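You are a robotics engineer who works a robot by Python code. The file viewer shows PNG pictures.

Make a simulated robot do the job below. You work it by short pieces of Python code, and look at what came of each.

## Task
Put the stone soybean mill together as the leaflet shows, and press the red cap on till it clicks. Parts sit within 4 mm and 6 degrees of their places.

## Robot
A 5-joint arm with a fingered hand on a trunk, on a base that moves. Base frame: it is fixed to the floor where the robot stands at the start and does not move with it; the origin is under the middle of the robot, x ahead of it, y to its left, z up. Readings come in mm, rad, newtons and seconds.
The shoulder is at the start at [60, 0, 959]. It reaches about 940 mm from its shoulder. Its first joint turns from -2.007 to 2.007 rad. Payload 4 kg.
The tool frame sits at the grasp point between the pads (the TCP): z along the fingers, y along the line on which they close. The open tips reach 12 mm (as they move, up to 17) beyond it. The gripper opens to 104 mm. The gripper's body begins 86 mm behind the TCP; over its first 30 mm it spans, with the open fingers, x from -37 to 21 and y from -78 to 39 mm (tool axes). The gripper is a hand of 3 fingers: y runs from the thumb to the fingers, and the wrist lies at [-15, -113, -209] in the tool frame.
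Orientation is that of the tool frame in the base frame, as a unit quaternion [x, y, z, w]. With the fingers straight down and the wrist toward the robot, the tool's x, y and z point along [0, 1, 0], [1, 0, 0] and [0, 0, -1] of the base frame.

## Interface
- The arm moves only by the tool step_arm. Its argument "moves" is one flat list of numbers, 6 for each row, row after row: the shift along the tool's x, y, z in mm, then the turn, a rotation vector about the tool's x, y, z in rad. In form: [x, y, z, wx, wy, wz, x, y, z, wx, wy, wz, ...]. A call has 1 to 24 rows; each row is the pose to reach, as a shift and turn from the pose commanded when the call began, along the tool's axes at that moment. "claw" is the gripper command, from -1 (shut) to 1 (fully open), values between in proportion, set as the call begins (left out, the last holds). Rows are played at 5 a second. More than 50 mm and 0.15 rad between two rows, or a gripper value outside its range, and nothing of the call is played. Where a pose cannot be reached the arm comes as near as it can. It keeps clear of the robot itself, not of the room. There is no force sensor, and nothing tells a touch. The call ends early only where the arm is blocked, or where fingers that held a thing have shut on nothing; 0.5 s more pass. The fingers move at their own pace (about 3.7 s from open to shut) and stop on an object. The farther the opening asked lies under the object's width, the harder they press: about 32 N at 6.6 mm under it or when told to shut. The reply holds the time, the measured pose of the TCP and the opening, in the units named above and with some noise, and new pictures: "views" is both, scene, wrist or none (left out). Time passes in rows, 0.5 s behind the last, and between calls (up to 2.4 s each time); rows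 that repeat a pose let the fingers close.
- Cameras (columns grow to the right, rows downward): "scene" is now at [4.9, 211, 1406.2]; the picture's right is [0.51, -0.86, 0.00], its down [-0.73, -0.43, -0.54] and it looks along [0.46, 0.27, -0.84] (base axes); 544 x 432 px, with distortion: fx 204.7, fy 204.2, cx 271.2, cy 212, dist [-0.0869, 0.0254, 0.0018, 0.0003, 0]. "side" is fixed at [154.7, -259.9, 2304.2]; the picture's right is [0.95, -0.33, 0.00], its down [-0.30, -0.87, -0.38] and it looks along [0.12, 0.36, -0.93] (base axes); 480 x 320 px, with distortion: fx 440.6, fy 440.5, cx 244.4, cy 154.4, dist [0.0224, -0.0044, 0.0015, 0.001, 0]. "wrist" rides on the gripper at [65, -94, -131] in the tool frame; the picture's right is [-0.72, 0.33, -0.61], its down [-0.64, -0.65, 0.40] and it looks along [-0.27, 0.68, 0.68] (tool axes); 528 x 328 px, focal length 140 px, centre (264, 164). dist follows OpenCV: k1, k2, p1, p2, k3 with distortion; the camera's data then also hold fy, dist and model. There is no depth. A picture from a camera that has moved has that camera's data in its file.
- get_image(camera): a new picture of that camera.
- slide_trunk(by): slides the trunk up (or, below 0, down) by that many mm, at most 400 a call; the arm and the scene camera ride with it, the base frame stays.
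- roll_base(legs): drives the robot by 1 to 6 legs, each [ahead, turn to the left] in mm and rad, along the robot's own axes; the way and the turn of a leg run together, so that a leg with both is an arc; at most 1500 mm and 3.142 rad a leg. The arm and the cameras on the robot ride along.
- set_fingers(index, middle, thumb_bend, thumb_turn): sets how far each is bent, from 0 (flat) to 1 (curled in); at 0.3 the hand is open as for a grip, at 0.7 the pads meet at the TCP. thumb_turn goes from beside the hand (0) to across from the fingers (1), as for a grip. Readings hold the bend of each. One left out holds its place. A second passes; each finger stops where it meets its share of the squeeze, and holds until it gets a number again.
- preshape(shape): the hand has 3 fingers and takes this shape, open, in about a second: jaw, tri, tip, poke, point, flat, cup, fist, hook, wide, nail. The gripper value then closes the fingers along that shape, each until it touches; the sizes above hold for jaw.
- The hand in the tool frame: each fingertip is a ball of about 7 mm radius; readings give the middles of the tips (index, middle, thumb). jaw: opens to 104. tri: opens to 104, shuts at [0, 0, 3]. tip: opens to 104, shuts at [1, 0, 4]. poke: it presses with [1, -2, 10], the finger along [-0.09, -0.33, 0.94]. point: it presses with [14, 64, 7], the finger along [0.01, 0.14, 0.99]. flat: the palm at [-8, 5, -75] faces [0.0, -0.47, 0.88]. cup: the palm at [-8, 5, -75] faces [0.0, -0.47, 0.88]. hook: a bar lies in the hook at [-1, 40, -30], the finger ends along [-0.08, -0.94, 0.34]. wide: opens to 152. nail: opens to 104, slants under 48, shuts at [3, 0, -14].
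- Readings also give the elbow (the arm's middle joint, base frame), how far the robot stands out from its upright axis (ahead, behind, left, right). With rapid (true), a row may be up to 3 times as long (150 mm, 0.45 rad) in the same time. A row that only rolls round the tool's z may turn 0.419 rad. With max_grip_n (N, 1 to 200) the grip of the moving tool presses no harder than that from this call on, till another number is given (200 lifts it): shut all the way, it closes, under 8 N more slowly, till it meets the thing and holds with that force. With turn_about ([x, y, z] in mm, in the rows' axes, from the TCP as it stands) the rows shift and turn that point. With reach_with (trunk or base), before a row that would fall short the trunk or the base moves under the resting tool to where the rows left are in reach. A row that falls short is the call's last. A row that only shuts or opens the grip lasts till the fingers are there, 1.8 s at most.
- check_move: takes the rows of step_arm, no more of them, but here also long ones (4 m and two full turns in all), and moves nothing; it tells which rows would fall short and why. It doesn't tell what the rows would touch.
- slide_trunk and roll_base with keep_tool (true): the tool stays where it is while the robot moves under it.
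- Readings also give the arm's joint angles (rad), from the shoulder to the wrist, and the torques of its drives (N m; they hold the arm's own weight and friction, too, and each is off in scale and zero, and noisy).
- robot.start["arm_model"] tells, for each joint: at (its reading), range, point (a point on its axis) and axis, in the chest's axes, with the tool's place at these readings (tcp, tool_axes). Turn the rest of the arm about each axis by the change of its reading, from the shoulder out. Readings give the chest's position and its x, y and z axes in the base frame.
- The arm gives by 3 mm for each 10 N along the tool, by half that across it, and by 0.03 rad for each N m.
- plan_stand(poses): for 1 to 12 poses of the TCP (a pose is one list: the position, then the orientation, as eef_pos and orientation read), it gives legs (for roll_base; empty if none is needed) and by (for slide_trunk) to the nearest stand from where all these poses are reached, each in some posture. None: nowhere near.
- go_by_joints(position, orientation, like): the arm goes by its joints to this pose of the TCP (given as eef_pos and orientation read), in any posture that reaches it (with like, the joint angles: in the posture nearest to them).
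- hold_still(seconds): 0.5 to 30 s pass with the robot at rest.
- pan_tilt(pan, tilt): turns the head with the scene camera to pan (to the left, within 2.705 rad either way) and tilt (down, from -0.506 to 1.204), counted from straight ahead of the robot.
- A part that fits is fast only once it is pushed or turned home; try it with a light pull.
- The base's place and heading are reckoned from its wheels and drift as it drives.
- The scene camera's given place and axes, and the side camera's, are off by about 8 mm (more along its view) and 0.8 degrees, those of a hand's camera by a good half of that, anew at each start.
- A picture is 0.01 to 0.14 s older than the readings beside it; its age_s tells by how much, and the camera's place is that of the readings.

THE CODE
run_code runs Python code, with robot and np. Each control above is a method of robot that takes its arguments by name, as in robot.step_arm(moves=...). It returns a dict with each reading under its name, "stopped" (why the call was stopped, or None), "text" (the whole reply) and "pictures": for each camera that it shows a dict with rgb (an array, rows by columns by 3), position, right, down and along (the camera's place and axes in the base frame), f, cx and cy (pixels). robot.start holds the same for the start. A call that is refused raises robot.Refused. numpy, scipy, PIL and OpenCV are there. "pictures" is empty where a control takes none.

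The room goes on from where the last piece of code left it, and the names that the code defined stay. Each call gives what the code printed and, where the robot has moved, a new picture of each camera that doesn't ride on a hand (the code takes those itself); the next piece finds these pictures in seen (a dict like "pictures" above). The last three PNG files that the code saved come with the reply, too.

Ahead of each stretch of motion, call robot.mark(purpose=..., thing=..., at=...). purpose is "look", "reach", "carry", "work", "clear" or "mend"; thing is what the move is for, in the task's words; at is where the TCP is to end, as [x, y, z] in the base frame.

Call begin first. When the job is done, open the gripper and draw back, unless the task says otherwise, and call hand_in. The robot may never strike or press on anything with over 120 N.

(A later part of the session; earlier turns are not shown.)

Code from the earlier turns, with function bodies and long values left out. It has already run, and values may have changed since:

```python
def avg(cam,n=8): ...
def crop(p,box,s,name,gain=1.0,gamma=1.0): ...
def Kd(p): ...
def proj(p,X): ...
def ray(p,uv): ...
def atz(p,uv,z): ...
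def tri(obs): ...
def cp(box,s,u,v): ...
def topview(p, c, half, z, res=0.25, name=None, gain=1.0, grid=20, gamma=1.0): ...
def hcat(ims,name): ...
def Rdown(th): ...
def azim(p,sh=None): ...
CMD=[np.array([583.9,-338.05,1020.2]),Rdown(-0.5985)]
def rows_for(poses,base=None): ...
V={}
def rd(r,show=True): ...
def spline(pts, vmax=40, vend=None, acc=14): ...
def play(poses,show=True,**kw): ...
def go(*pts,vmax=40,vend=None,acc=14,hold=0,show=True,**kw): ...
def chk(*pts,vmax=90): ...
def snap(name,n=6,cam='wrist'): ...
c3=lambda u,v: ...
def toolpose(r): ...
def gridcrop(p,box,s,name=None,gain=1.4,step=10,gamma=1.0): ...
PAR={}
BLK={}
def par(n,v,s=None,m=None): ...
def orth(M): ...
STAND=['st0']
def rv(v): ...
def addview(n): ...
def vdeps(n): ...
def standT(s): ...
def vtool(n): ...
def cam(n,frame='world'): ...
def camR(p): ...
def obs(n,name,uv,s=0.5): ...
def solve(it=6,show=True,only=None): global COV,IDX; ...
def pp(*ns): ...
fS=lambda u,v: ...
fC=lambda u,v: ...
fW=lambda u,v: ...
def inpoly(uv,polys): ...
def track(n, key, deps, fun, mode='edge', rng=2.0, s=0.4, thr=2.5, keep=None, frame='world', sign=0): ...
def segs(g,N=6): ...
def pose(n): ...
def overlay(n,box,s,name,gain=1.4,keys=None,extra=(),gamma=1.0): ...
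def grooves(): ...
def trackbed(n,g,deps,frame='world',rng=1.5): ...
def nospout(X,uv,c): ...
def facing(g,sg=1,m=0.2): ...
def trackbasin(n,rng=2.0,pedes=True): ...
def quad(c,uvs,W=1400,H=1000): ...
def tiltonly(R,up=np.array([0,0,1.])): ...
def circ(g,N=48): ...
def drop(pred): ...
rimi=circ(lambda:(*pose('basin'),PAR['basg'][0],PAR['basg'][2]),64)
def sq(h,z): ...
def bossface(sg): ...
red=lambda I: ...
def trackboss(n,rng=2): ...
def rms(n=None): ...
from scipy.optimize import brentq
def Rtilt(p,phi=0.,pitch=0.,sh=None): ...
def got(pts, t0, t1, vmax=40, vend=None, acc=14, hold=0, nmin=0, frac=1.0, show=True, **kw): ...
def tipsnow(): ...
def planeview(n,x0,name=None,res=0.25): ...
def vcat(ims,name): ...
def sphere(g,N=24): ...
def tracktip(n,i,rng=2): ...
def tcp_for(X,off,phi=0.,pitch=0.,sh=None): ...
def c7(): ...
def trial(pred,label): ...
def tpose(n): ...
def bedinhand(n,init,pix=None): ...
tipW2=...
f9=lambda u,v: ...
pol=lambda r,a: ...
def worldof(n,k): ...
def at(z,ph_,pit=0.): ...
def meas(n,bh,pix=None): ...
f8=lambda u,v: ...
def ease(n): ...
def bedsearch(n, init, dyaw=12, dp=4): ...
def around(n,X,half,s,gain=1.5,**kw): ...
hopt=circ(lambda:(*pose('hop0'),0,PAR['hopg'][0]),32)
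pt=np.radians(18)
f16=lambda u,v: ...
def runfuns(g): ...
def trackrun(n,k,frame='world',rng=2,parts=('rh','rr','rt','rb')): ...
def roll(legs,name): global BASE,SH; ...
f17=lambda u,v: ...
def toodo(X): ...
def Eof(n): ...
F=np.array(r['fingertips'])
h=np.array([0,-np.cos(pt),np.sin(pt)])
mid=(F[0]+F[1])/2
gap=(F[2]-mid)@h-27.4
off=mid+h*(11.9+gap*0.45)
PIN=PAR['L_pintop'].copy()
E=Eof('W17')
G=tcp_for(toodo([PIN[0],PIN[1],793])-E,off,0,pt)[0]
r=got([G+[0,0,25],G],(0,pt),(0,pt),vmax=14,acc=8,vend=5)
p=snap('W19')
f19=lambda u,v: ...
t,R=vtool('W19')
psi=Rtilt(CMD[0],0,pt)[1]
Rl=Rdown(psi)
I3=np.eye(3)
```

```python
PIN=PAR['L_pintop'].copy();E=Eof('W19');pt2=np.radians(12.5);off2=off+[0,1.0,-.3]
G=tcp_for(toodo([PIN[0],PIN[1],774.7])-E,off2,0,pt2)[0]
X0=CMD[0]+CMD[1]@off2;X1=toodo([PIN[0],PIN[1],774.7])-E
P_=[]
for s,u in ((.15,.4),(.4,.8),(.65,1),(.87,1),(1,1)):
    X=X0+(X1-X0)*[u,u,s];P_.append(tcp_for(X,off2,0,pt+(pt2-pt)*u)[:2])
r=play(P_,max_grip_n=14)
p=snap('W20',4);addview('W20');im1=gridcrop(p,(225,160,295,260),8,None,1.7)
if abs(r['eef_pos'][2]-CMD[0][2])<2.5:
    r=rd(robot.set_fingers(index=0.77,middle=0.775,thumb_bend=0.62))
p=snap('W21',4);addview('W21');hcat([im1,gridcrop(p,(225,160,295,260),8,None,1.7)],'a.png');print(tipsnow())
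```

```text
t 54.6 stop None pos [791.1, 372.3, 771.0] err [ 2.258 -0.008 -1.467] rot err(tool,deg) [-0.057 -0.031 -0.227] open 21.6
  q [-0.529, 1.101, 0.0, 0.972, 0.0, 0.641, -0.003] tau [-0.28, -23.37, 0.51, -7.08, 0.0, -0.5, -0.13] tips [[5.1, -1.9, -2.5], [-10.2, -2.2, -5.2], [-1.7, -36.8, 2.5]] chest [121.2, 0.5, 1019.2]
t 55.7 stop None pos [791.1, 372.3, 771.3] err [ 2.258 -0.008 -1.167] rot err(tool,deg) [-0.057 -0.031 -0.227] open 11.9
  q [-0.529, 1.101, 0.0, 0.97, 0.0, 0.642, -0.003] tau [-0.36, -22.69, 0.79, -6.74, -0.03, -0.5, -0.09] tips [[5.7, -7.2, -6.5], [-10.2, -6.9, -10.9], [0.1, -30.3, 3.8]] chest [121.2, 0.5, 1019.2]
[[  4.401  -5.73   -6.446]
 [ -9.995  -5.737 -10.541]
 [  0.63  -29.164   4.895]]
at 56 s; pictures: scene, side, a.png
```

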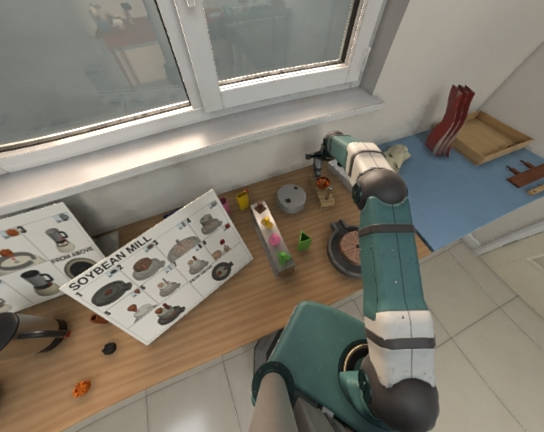

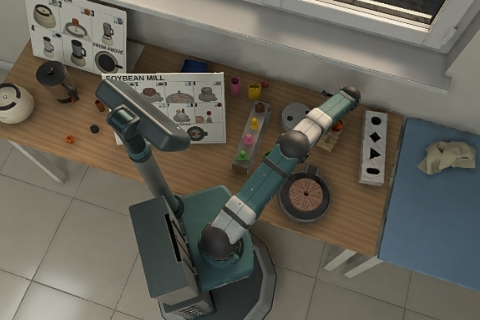

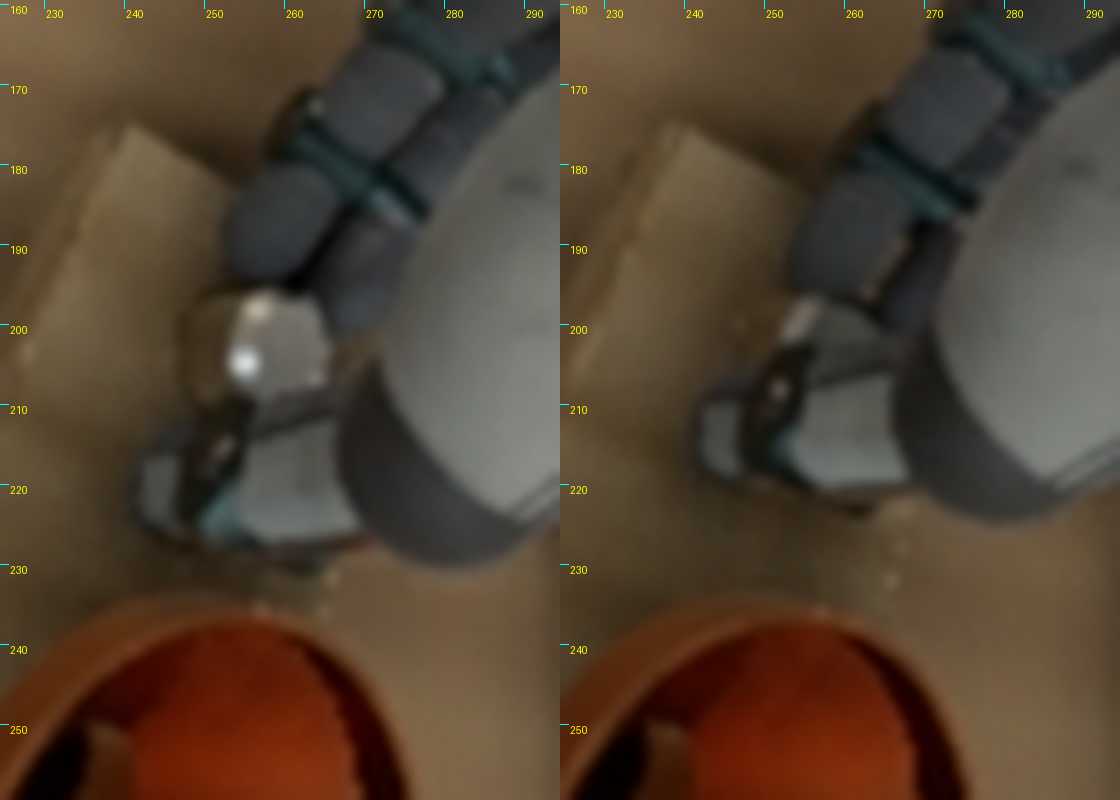

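```python
robot.mark(purpose='mend',thing='pivot pin',at=[float(x) for x in CMD[0]])
r=rd(robot.set_fingers(index=0.745,middle=0.752,thumb_bend=0.5))
F=np.array(r['fingertips']);pt3=np.radians(16);h=np.array([0,-np.cos(pt3),np.sin(pt3)]);up=np.array([0,-np.sin(pt3),-np.cos(pt3)])
off3=(F[0]+F[1])/2+12.3*h;off3[0]=-2.2;print(off3,[(f-off3)@up for f in F])
X1=toodo([PIN[0],PIN[1],775.0])-E
r=play([tcp_for(X1,off3,0,pt3)[:2]])
p=snap('W22',4);addview('W22');im1=gridcrop(p,(225,160,295,260),8,None,1.7)
r=rd(robot.set_fingers(thumb_bend=0.65));F=np.array(r['fingertips']);print([(f-off3)@up for f in F],[(f-off3)@h for f in F])
p=snap('W23',4);addview('W23');hcat([im1,gridcrop(p,(225,160,295,260),8,None,1.7)],'a.png')
```

```text
t 57.0 stop None pos [791.1, 372.3, 771.2] err [ 2.258 -0.008 -1.267] rot err(tool,deg) [-0.057 -0.031 -0.227] open 18.5
  q [-0.529, 1.101, 0.0, 0.972, 0.0, 0.641, -0.003] tau [-0.5, -23.13, 0.1, -6.89, -0.06, -0.43, -0.16] tips [[6.3, -2.9, -2.2], [-10.2, -2.2, -5.3], [-1.1, -36.0, 3.3]] chest [121.2, 0.5, 1019.2]
[ -2.2   -14.374  -0.36 ] [np.float64(-1.3934825541684441), np.float64(1.3934825541684444), np.float64(2.443174595713474)]
t 57.6 stop None pos [788.7, 370.4, 771.1] err [ 1.296 -1.071 -0.169] rot err(tool,deg) [-0.15  -0.135 -0.24 ] open 18.6
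  q [-0.529, 1.147, 0.0, 0.874, 0.0, 0.754, -0.003] tau [-0.54, -22.93, 0.38, -6.88, -0.07, -0.27, -0.1] tips [[5.0, -2.1, -2.1], [-10.2, -2.2, -5.3], [-1.1, -36.0, 3.3]] chest [121.0, 0.5, 1019.3]
t 58.8 stop None pos [788.9, 370.5, 771.5] err [ 1.496 -0.971  0.231] rot err(tool,deg) [-0.15  -0.135 -0.24 ] open 11.0
  q [-0.529, 1.147, 0.0, 0.873, 0.0, 0.754, -0.003] tau [-1.04, -20.79, 0.4, -6.51, -0.04, -0.2, -0.11] tips [[4.5, -2.7, -0.9], [-9.9, -2.3, -5.7], [-0.1, -27.0, 5.6]] chest [121.0, 0.4, 1019.2]
[np.float64(-2.698250230051659), np.float64(1.8055509681254729), np.float64(-2.2484635072976515)] [np.float64(-11.370244281530805), np.float64(-13.077808267827729), np.float64(13.780057742580839)]
at 59 s; pictures: scene, side, a.png
```

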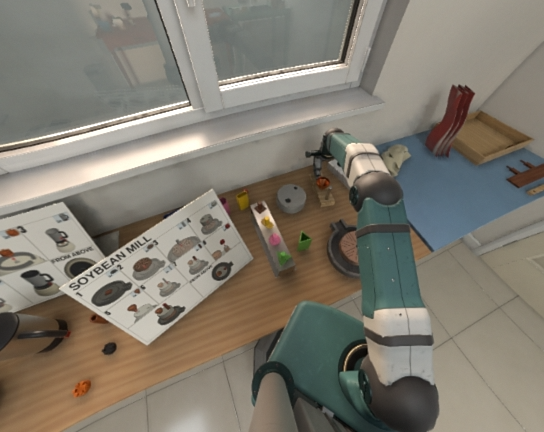

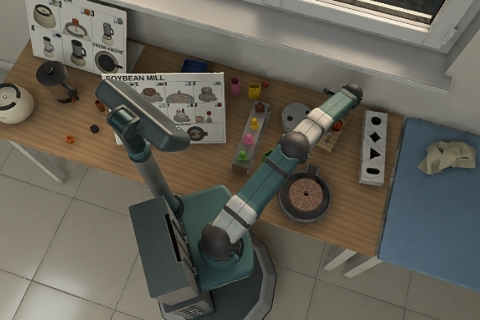

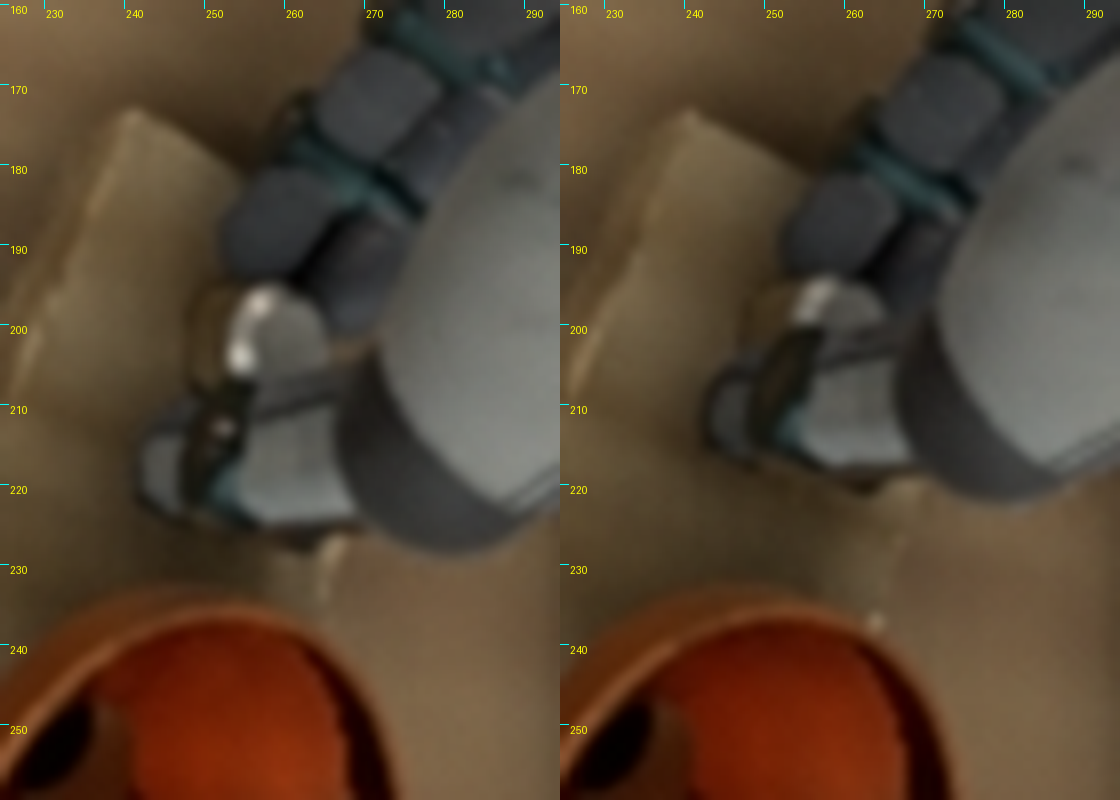

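```python
robot.mark(purpose='carry',thing='pivot pin',at=[537,107,812])
c0=CMD[0].copy()
r=play([(c0+[0,0,z],CMD[1]) for z in (2,6,12,19,27,37,50,65,78,86)])
p=snap('W24');addview('W24');gridcrop(p,(215,160,295,240),14,'a.png',1.7)
p=snap('C24',8,'scene');addview('C24');gridcrop(p,(300,135,345,195),18,'b.png',1.4)
```

```text
t 61.3 stop None pos [789.2, 371.6, 855.5] err [ 1.796  0.129 -1.769] rot err(tool,deg) [-0.15  -0.135 -0.24 ] open 10.1
  q [-0.529, 1.033, 0.0, 0.846, 0.0, 0.895, -0.002] tau [-0.26, -22.86, 0.42, -7.83, -0.09, -0.39, -0.09] tips [[6.2, -4.0, -2.0], [-10.5, -3.2, -6.7], [1.5, -27.3, 4.8]] chest [121.3, 0.6, 1019.2]
at 61 s; pictures: scene, side, a.png, b.png
```

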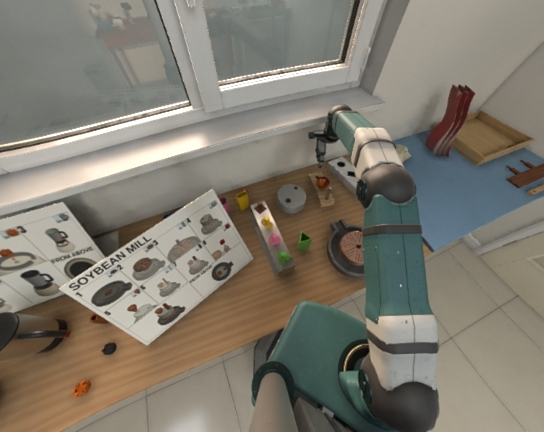

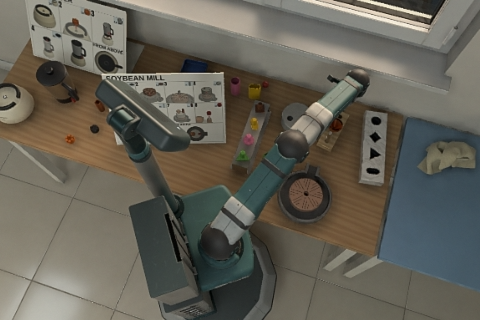

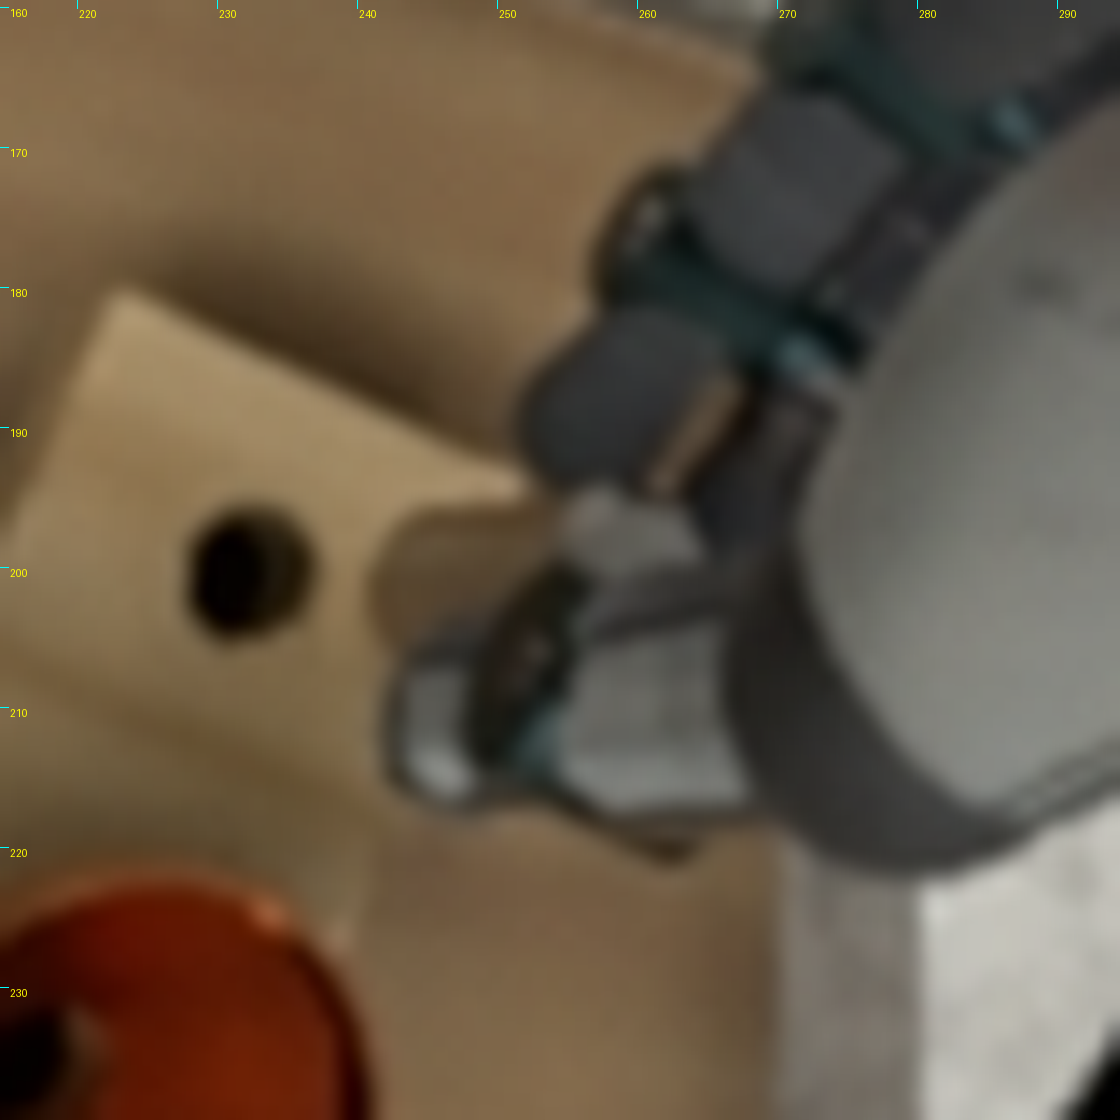

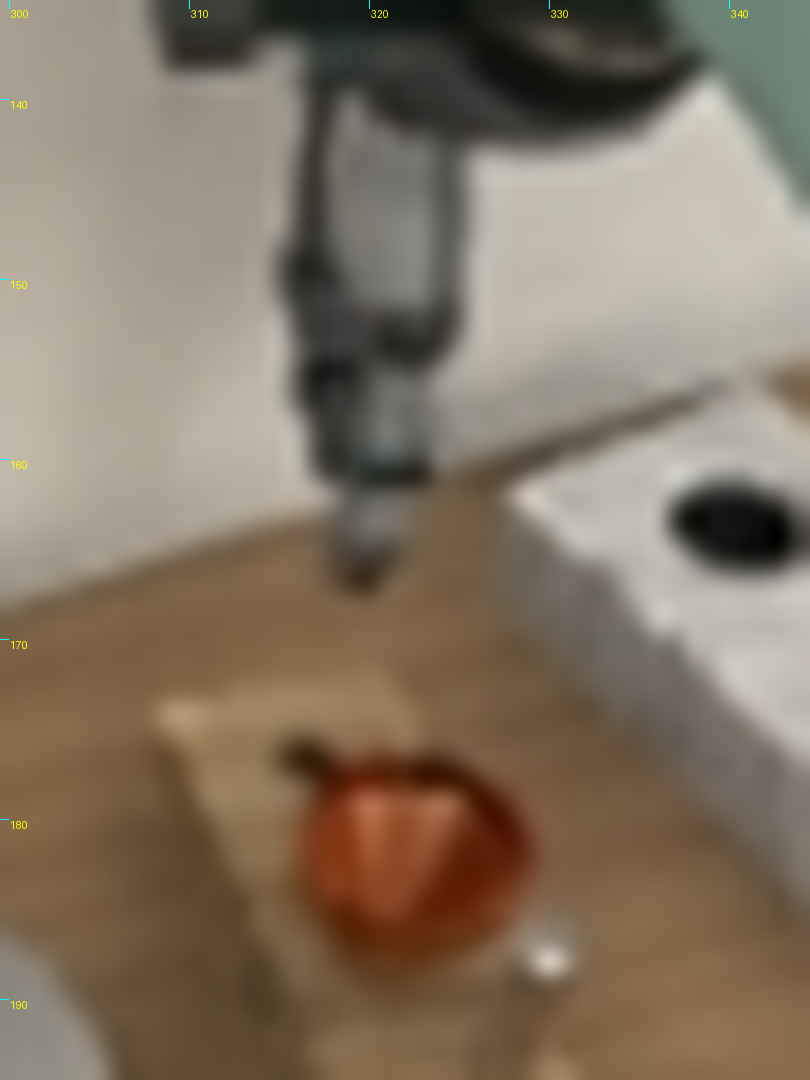

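```python
c=cam('W24','tool');f24=lambda u,v:cp((215,160),14,u,v)
top=off3+5.5*up
print('top',proj(c,top),'obs',f24(635,570));print([ (L,proj(c,top-L*up)) for L in (24,28,32)],'obs',f24(443,585))
r=roll([[-120,0]],'st2')
BED=np.array([524.2,103.3,805.5])
G=tcp_for(BED+[0,0,45],off3,0,pt3)[0]
r=got([(CMD[0]+G)/2+[0,0,12],G],(0,pt3),(0,pt3),vmax=34,acc=10,vend=8)
p=snap('W25');addview('W25');gridcrop(p,(160,130,320,290),7,'a.png',1.5)
p=snap('C25',10,'scene');addview('C25');gridcrop(p,(340,190,400,245),18,'b.png',1.4)
p=snap('S25',6,'side');addview('S25')
```

```text
top [259.33  201.746] obs (259.85714285714283, 200.21428571428572)
[(24, array([250.592, 201.341])), (28, array([249.321, 201.282])), (32, array([248.095, 201.225]))] obs (246.14285714285714, 201.28571428571428)
base [ 0.7    0.301 -0.   ] [-2.3, -0.9, -0.001] None
t 62.9 stop None pos [667.3, 371.5, 855.5] err [-0.293  0.029 -1.769] rot err(tool,deg) [-0.093 -0.032 -0.238] open 10.1
  q [-0.529, 1.031, 0.0, 0.846, 0.0, 0.895, -0.002] tau [-0.91, -23.25, 0.61, -7.5, -0.09, -0.29, -0.14] tips [[6.2, -4.0, -2.0], [-10.5, -3.2, -6.7], [1.5, -27.3, 4.8]] chest [1.6, 0.4, 1018.8]
t 65.9 stop None pos [538.8, 106.9, 844.3] err [ 1.549 -1.163 -1.892] rot err(tool,deg) [-0.051 -0.249 -0.423] open 10.1
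  q [-0.192, 0.414, 0.0, 1.991, 0.0, 0.368, -0.007] tau [-0.36, -14.23, 0.27, -6.32, -0.11, -0.25, -0.19] tips [[6.2, -4.0, -2.0], [-10.0, -4.2, -6.3], [1.5, -27.3, 4.8]] chest [1.4, 0.1, 1018.8]
at 66 s; pictures: scene, side, a.png, b.png
```

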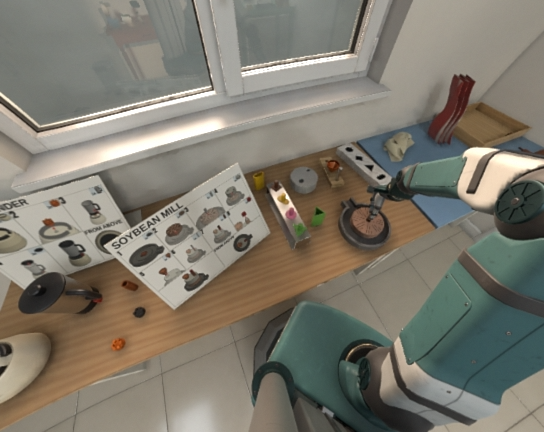

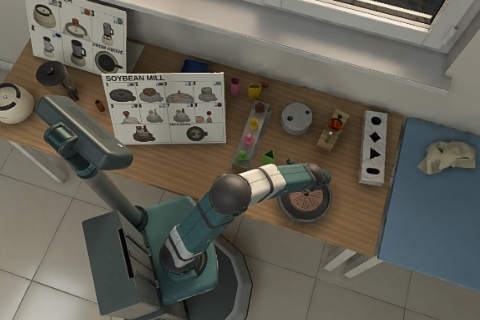

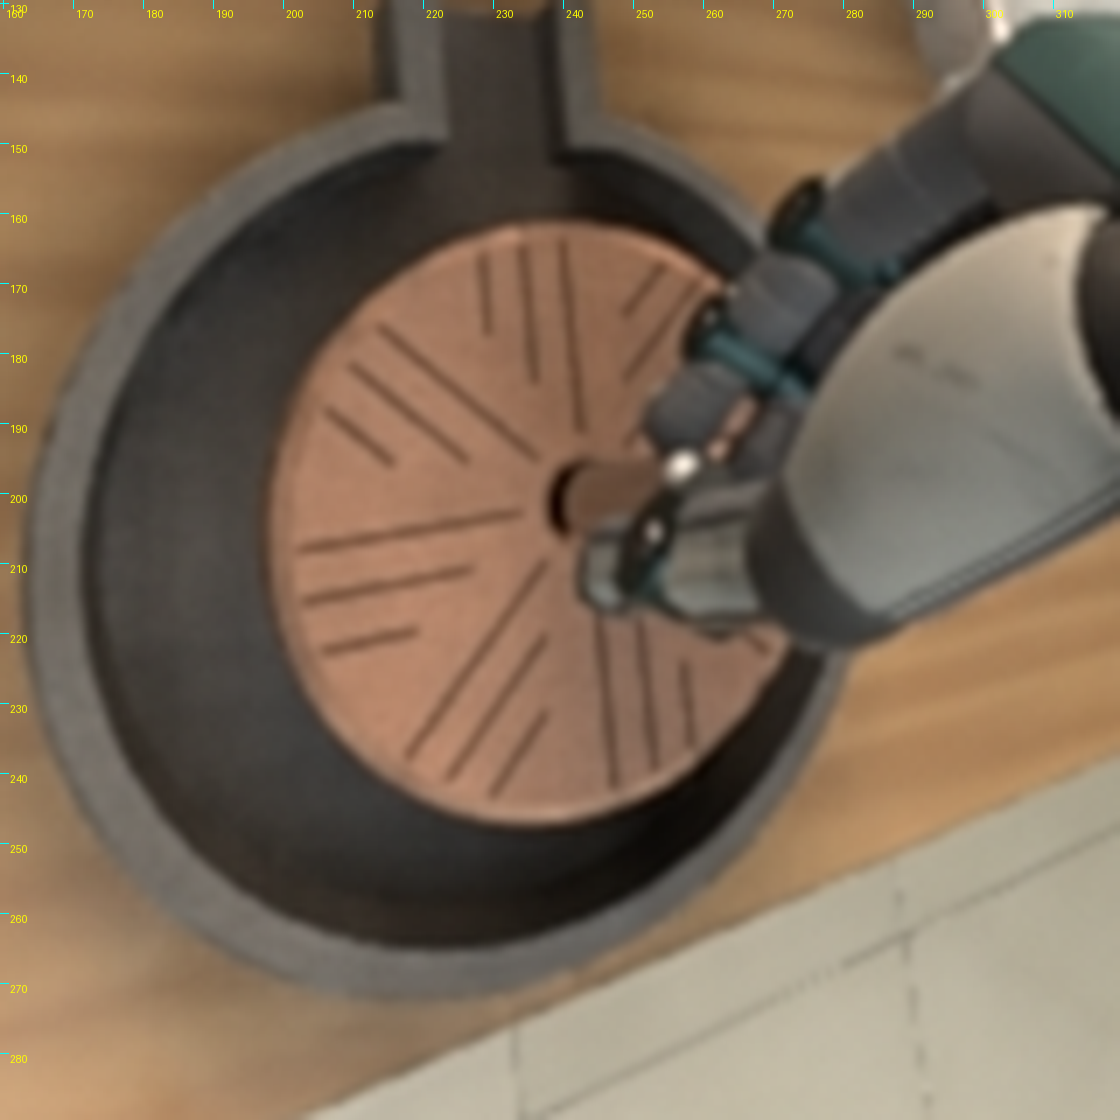

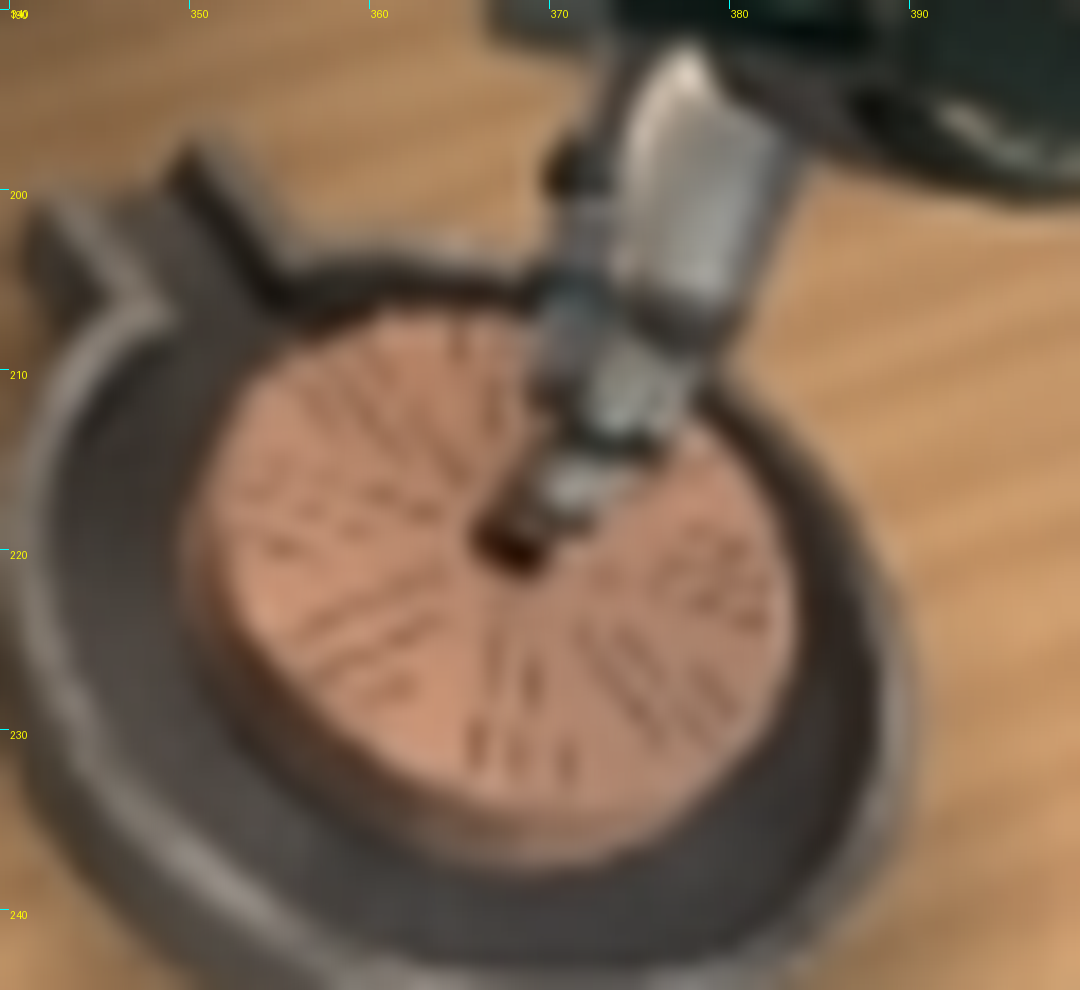

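```python
par('bedS',[524.2,103.3,805.5,0,0,PAR['basin'][5]],[300,300,300,.01,.01,.5])
V['W25']['mask']=[[(236,220),(236,193),(250,190),(250,180),(283,145),(300,128),(528,100),(528,328),(330,240),(260,226)]]
for n in ('W14','W15'):BLK.pop(('tr',n,'bb'));V[n]['mask']=tipW2;trackbed(n,lambda:pose('bedS'),['bedS'],rng=1.8)
trackbed('S16',lambda:pose('bedS'),['bedS'],rng=0.9);solve(2)
for it in range(3):
    print(trackbed('W25',lambda:pose('bedS'),['bedS'],rng=2.5-it*.5),track('W25','rimi',['basin','basg'],rimi,rng=3,keep=nospout,s=0.5));solve(2)
rms('W25');pp('bedS','basin','st2','v_W25','m_wrist');print(Eof('W25'))
t,R=vtool('W25');c=cam('W25');H=PAR['bedS'][:3]
ptop=atz(c,(260,200.3),(t+R@top)[2]);print('top',ptop-H)
for L in (30,34,38,42):print(L,atz(c,(246,201.3),ptop[2]-L+1)-H)
pb=atz(c,(246,201.3),ptop[2]-37)
ex=[circ(lambda:(ptop,I3,-1,7.5),24),circ(lambda:(pb,I3,0,7.5),24),circ(lambda:(H,I3,0,9),24)]
hcat([overlay('W25',(230,182,275,222),16,None,1.9,extra=ex),overlay('C25',(358,206,380,228),30,None,1.5,extra=ex)],'a.png')
```

```text
chi2/n 0.35 2246
46 40
chi2/n 0.34 2332
46 40
chi2/n 0.34 2332
46 40
chi2/n 0.34 2332
{'bedgr': 0.19, 'rimi': 0.21}
bedS [524.957 102.604 804.609   0.001  -0.002   0.923] +- [0.639 0.401 0.827 0.005 0.005 0.003]
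basin [524.231 103.233 738.99   -0.     -0.      0.931] +- [0.607 0.393 0.827 0.    0.    0.013]
st2 [-0.7    3.263 -0.006] +- [0.91  2.378 0.004]
v_W25 [ 0.003  0.003 -0.438 -0.002 -0.    -0.   ] +- [0.699 0.699 0.412 0.002 0.002 0.002]
m_wrist [ 1.834 -1.958 -5.259 -0.001  0.    -0.003] +- [0.526 0.474 0.954 0.002 0.002 0.002]
[ 0.42  -0.337 -1.53 ]
top [ 1.438  1.091 49.848]
30 [-3.323  3.595 20.848]
34 [-2.182  2.302 16.848]
38 [-1.041  1.009 12.848]
42 [ 0.101 -0.284  8.848]
at 66 s; pictures: a.png
```

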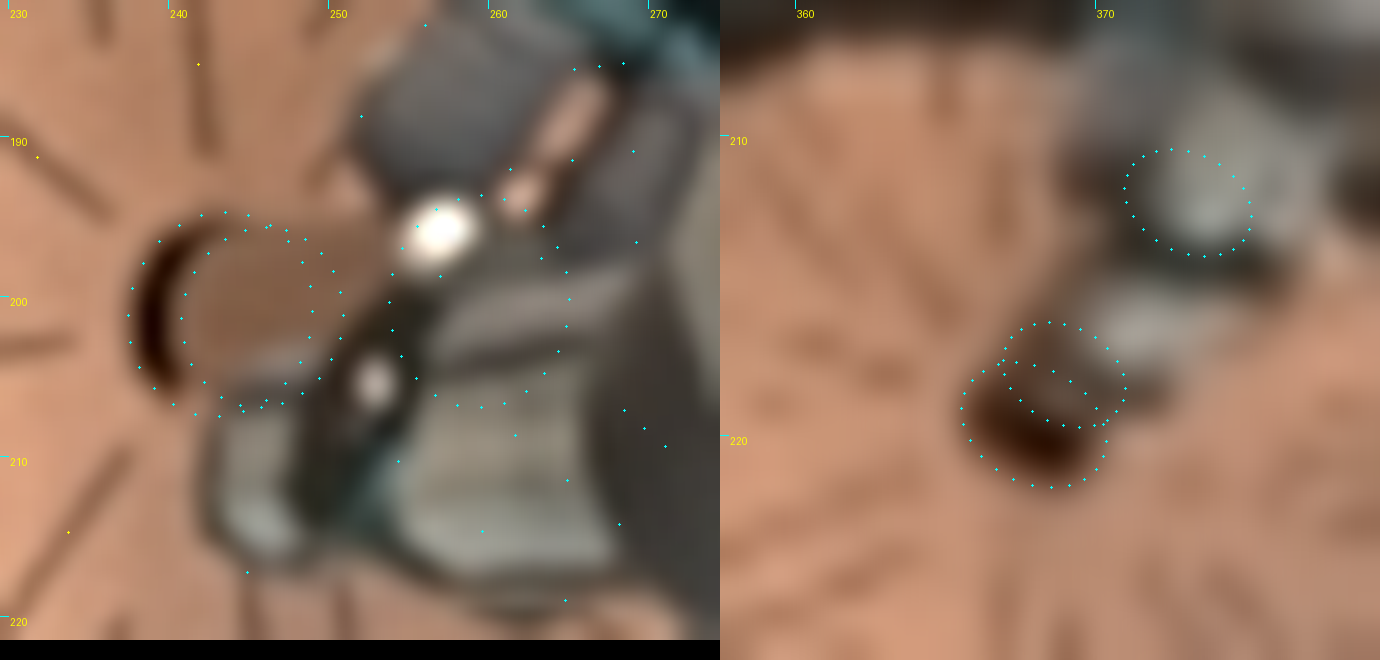

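```python
c0=CMD[0]+[.2,-.4,0]
r=play([(c0+[0,0,-z],CMD[1]) for z in (3,7,10,13,16,19,22)])
p=snap('W26',4);addview('W26');im1=gridcrop(p,(225,170,295,240),9,None,1.7)
if r['eef_pos'][2]-CMD[0][2]<1:
    r=play([(c0+[-.5,-.3,-z],CMD[1]) for z in (25,27.5,30)])
p=snap('W27',4);addview('W27');hcat([im1,gridcrop(p,(225,170,295,240),9,None,1.7)],'a.png')
```

```text
t 67.7 stop None pos [539.0, 107.7, 821.9] err [ 1.549  0.037 -2.292] rot err(tool,deg) [-0.048 -0.419 -0.473] open 11.5
  q [-0.192, 0.461, 0.0, 1.997, 0.0, 0.318, -0.009] tau [-0.53, -15.27, 0.26, -5.41, -0.08, -0.46, 0.02] tips [[6.5, 1.3, -0.1], [-9.9, 0.0, -2.5], [1.3, -23.7, 3.8]] chest [1.4, 0.2, 1018.8]
t 68.8 stop None pos [538.7, 107.2, 815.6] err [ 1.749 -0.163 -0.592] rot err(tool,deg) [ 0.037 -0.322 -0.413] open 11.1
  q [-0.192, 0.475, 0.0, 1.998, 0.0, 0.3, -0.007] tau [-1.06, -14.58, 0.38, -6.27, -0.05, -0.78, -0.03] tips [[5.6, -0.8, -1.8], [-10.9, -2.1, -5.9], [1.0, -25.8, 5.5]] chest [1.3, 0.2, 1018.8]
at 69 s; pictures: scene, side, a.png
```

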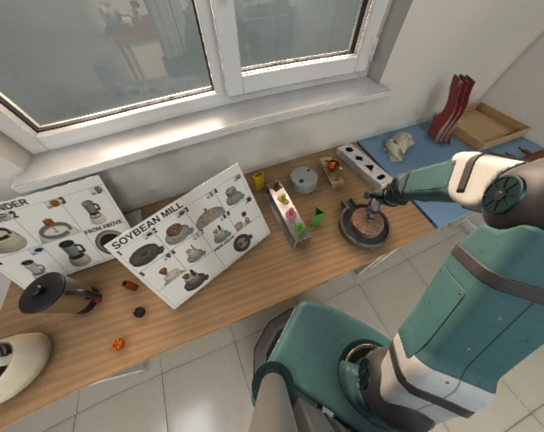

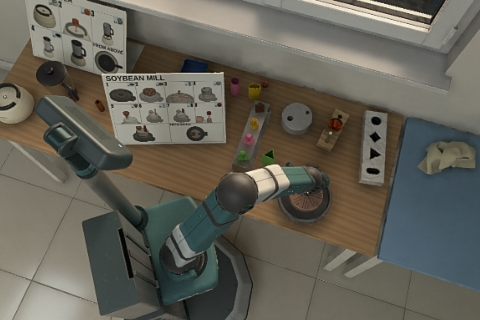

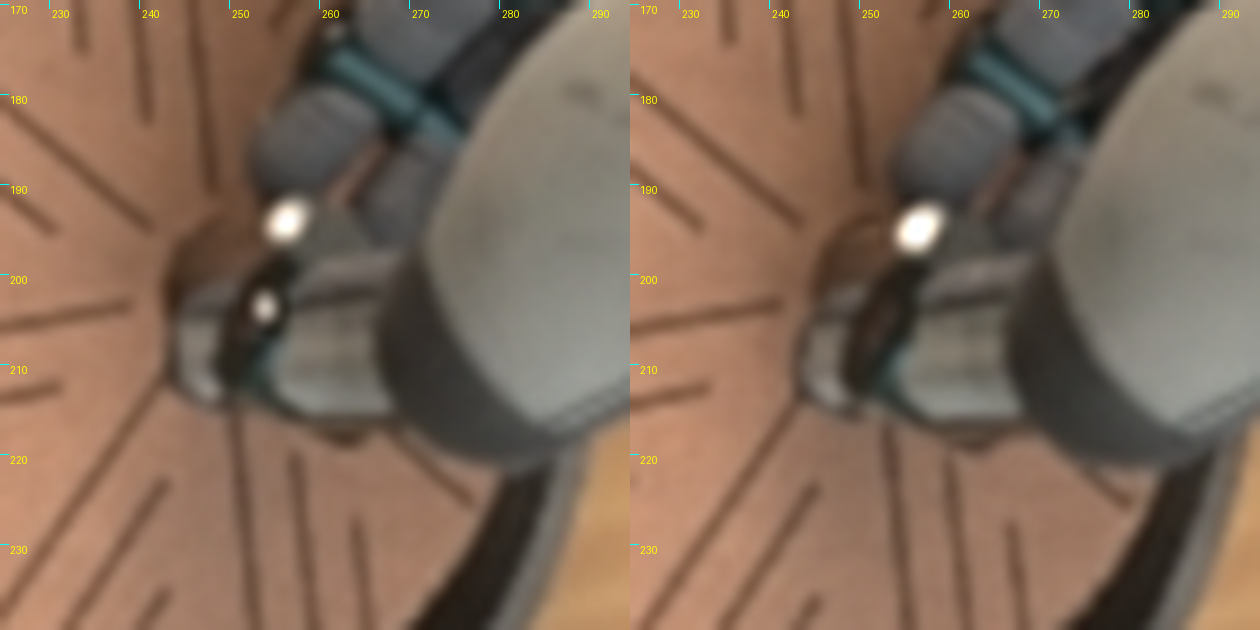

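```python
c0=CMD[0].copy();robot.mark(purpose='work',thing='pivot pin',at=[float(x) for x in c0-[0,0,5]])
r=play([(c0+[0,0,-z],CMD[1]) for z in (2.5,5)])
p=snap('W28',4);addview('W28');hcat([gridcrop(V['W27'],(225,170,295,240),9,None,1.7),gridcrop(p,(225,170,295,240),9,None,1.7)],'a.png')
```

```text
t 69.7 stop None pos [537.7, 106.1, 811.5] err [ 0.749 -1.263  0.308] rot err(tool,deg) [-0.135 -0.347 -0.483] open 9.9
  q [-0.19, 0.483, 0.0, 2.002, 0.0, 0.286, -0.009] tau [-0.37, -13.46, 0.43, -4.33, -0.12, 0.01, -0.17] tips [[5.3, -2.9, 0.0], [-10.3, -2.2, -4.9], [0.9, -27.8, 5.4]] chest [1.4, 0.2, 1018.9]
at 70 s; pictures: scene, side, a.png
```

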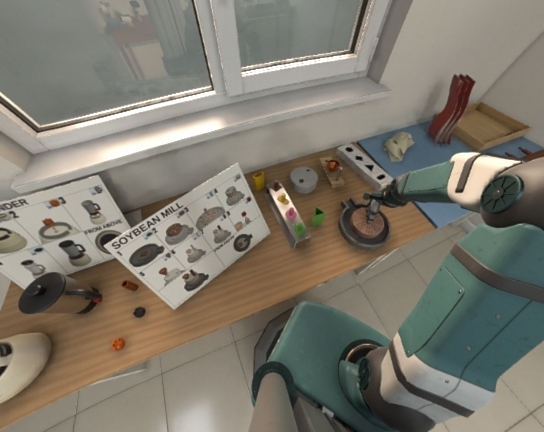

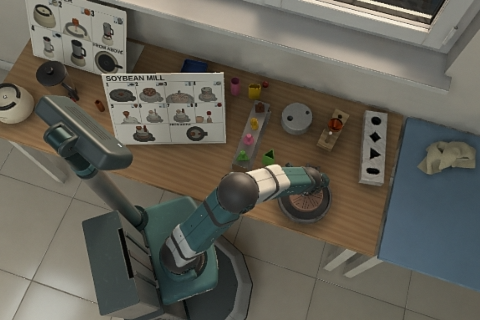

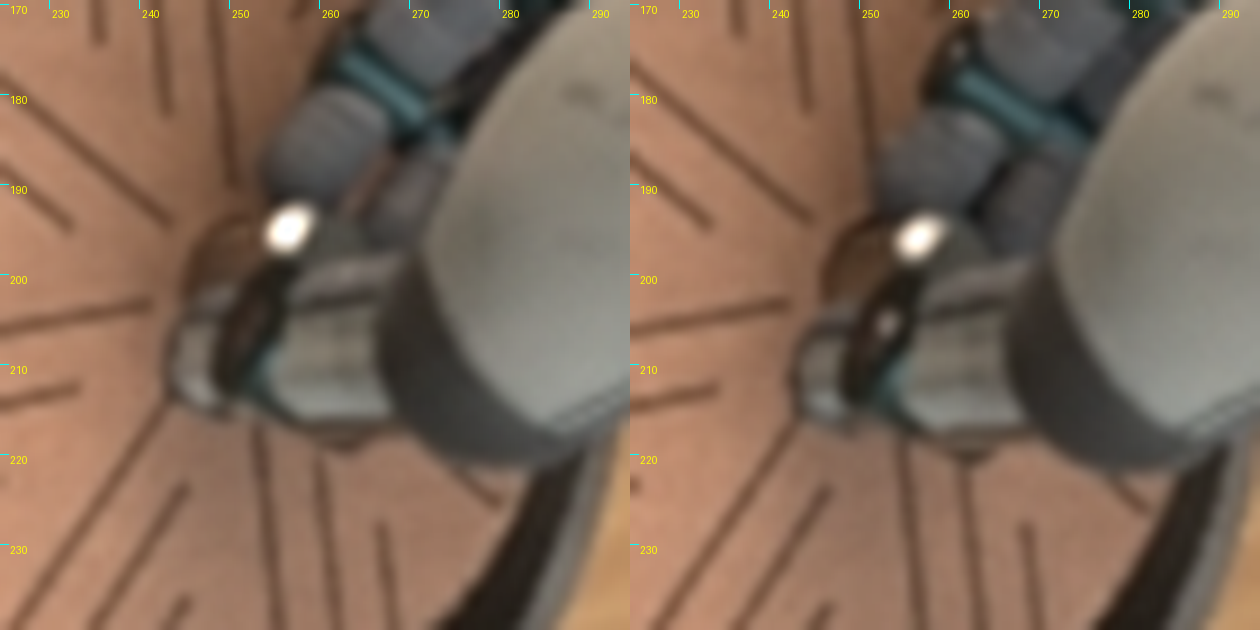

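```python
c0=CMD[0].copy();robot.mark(purpose='clear',thing='pivot pin',at=[float(x) for x in c0+[0,0,45]])
r=rd(robot.set_fingers(thumb_bend=0.48))
hy=Rdown(azim(c0))[:,1]
r=play([(c0+hy*a+[0,0,z],CMD[1]) for a,z in ((2,2),(3,8),(3,18),(3,32),(3,45))])
p=snap('W29');addview('W29');V['W29']['mask']=V['W25']['mask']
for it in range(2):
    print(trackbed('W29',lambda:pose('bedS'),['bedS'],rng=2.5-it*.5),track('W29','rimi',['basin','basg'],rimi,rng=3,keep=nospout,s=0.5));solve(2,only=['v_W29'])
H=PAR['bedS'][:3]
overlay('W29',(220,175,280,230),16,'a.png',1.7,keys=['zz'],extra=[circ(lambda:(H,I3,15,7.5),24),circ(lambda:(H,I3,0,9),24)])
p=snap('C29',8,'scene');addview('C29');overlay('C29',(345,198,395,245),18,'b.png',1.4,extra=[circ(lambda:(H,I3,15,7.5),12)])
```

```text
t 71.0 stop None pos [537.2, 107.7, 810.3] err [ 0.249  0.337 -0.892] rot err(tool,deg) [-0.048 -0.419 -0.473] open 26.2
  q [-0.192, 0.485, 0.0, 2.004, 0.0, 0.284, -0.009] tau [-0.48, -14.74, 0.32, -5.09, -0.08, -0.46, -0.12] tips [[5.4, -2.0, -2.6], [-10.4, -1.3, -2.8], [-0.9, -42.1, 4.1]] chest [1.5, 0.3, 1018.8]
t 72.6 stop None pos [541.3, 107.8, 856.7] err [ 1.403 -0.128  0.508] rot err(tool,deg) [-0.048 -0.419 -0.473] open 22.2
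  q [-0.19, 0.4, 0.0, 1.969, 0.0, 0.405, -0.009] tau [0.0, -14.49, 0.55, -5.5, -0.07, -0.41, -0.04] tips [[5.4, -2.0, -2.6], [-11.1, -2.6, -5.4], [-0.7, -38.1, 4.2]] chest [1.5, 0.3, 1018.8]
49 42
chi2/n 0.13 91
50 42
chi2/n 0.12 92
at 73 s; pictures: scene, side, a.png, b.png
```

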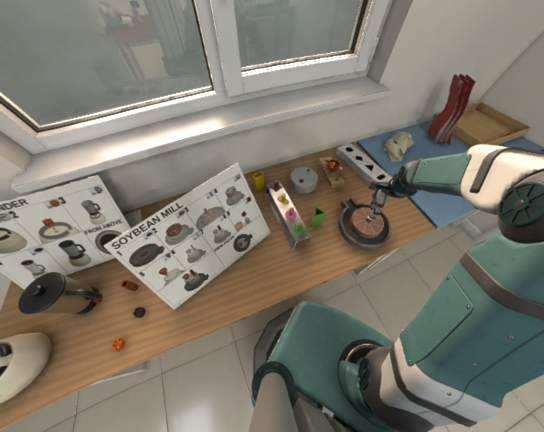

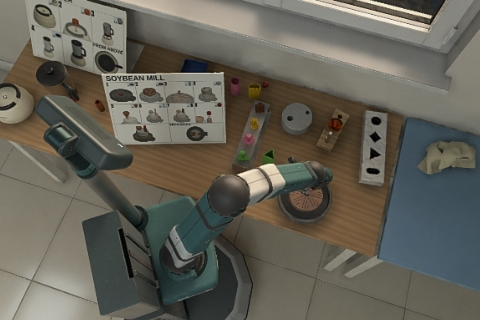

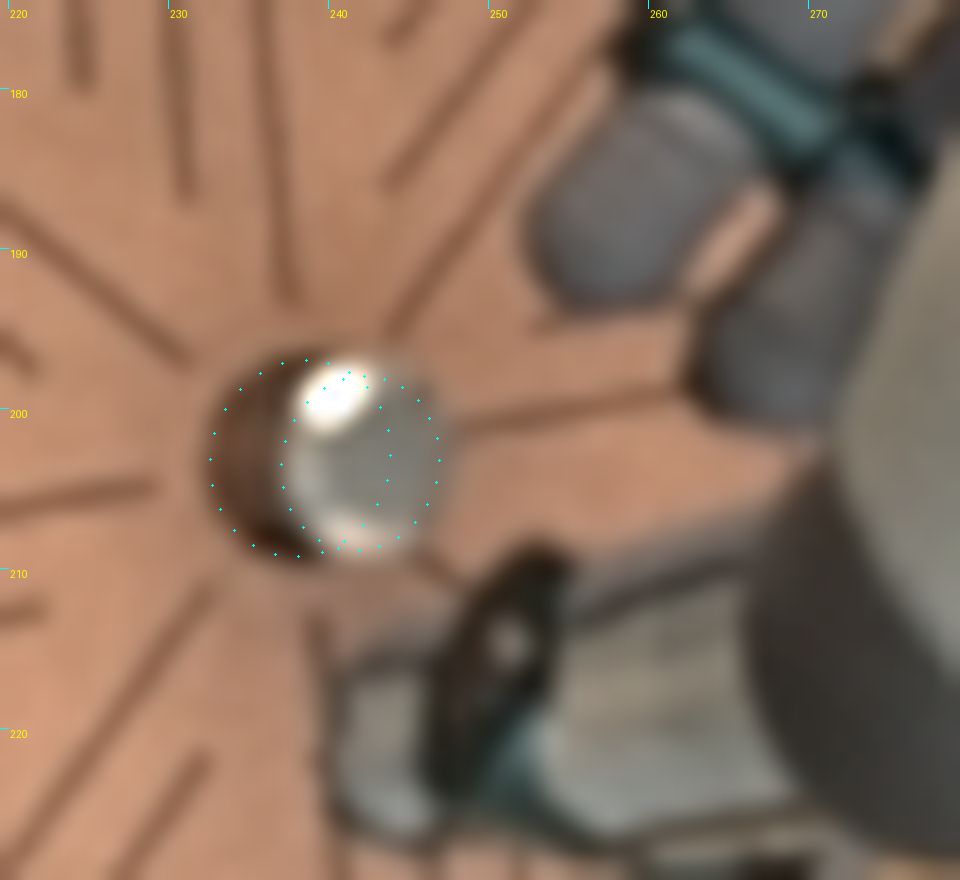

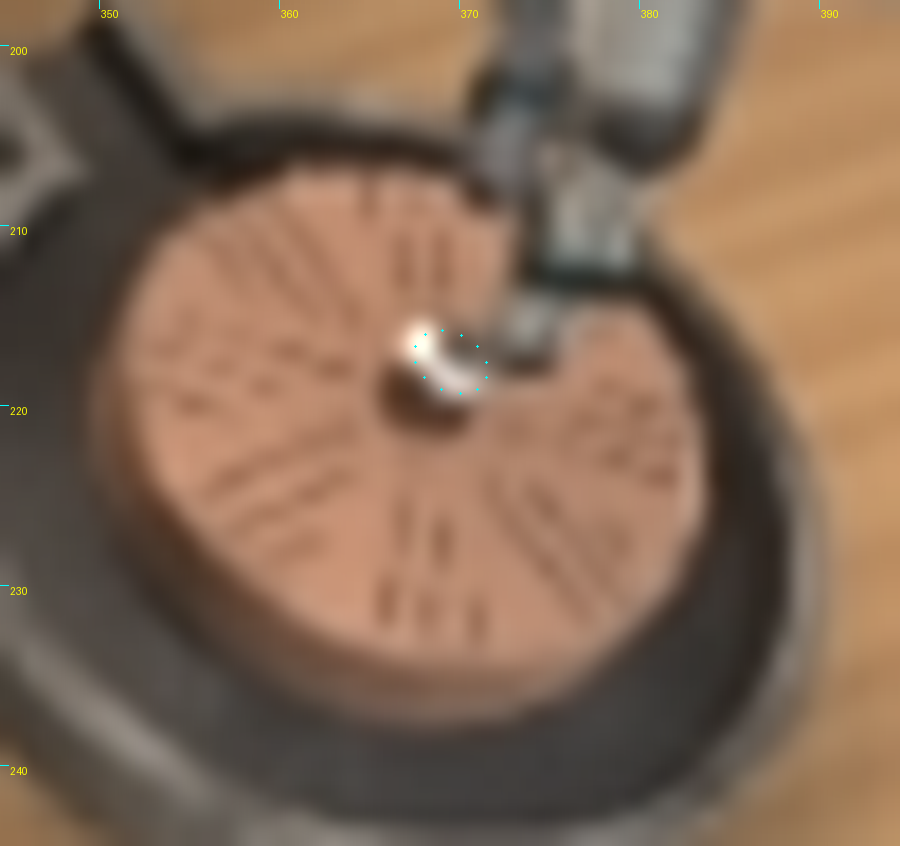

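```python
solve(2);pp('run0','rung','st2')
t,R=pose('run0');HH=t+R@[-PAR['rung'][0],0,0];offT=np.array([0,-50,2.5]);dpsi=PAR[STAND[0]][2]
E=np.array([.6,0,-.5])
phi=brentq(lambda f:tcp_for(toodo(HH),offT,f)[2]+dpsi-(PAR['run0'][5]+0.026),0,0.7);print(np.degrees(phi))
G=tcp_for(toodo(HH+[0,0,22])-E,offT,phi)[0]
robot.mark(purpose='reach',thing='runner stone (upper millstone)',at=[float(x) for x in G-[0,0,30]])
r=got([(CMD[0]+G)/2*[1,1,0]+[-10,0,868],G+[-4,-10,28],G],(0,pt3),(phi,0),vmax=36,acc=12,vend=7,claw=0.62,max_grip_n=200,frac=0.9)
p=snap('W30');addview('W30');V['W30']['mask']=[[(232,238),(232,216),(250,210),(268,203),(273,182),(258,172),(262,155),(283,140),(300,128),(528,100),(528,328),(330,240),(260,242)]]
for it in range(3):print(trackrun('W30','run0',rng=3-it*.5,parts=('rh','rr','rt')));solve(2,only=['v_W30'])
rms('W30');pp('v_W30');print(Eof('W30'));F=tipsnow();print(F)
t,R=vtool('W30');print('thumb-hole',t+R@F[2]-HH,[np.linalg.norm((t+R@f-PAR['run0'][:3])[:2]) for f in F])
overlay('W30',(180,130,340,290),7,'a.png',1.5)
```

```text
chi2/n 0.33 2424
run0 [612.799 409.355 789.077  -0.      0.      0.027] +- [0.901 0.642 1.443 0.    0.    0.005]
rung [30.497 42.42  10.199  7.266 59.264  2.404 46.473] +- [0.28  0.334 0.15  0.114 0.337 0.487 1.484]
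st2 [-0.287  3.248 -0.006] +- [0.714 1.974 0.004]
25.36452087612556
t 75.9 stop None pos [630.0, 410.5, 813.1] err [ 0.343  0.015 -0.736] rot err(tool,deg) [-0.103 -0.112 -0.352] open 81.7
  q [-0.578, 0.826, 0.0, 1.538, 0.0, 0.012, 0.663] tau [-0.66, -19.66, 0.65, -6.4, -0.07, -0.86, -0.12] tips [[6.4, 48.5, 3.4], [-10.3, 48.2, 4.2], [-0.6, -50.2, 3.4]] chest [1.4, 0.3, 1018.8]
[10, 16, 24]
chi2/n 1.0 50
[9, 16, 24]
chi2/n 0.77 49
[9, 16, 25]
chi2/n 0.75 50
{'rh': 0.8, 'rr': 0.79, 'rt': 1.05}
v_W30 [-1.875  1.092 -0.5   -0.     0.001  0.   ] +- [0.168 0.141 0.29  0.002 0.002 0.002]
[-1.693  1.266 -0.768]
[[  5.672  48.883   5.827]
 [-10.911  48.989   5.713]
 [ -0.314 -49.657   4.096]]
thumb-hole [-1.955  1.499 20.087] [np.float64(66.75809738643389), np.float64(66.60972383444599), np.float64(32.44757591057361)]
at 76 s; pictures: scene, side, a.png
```

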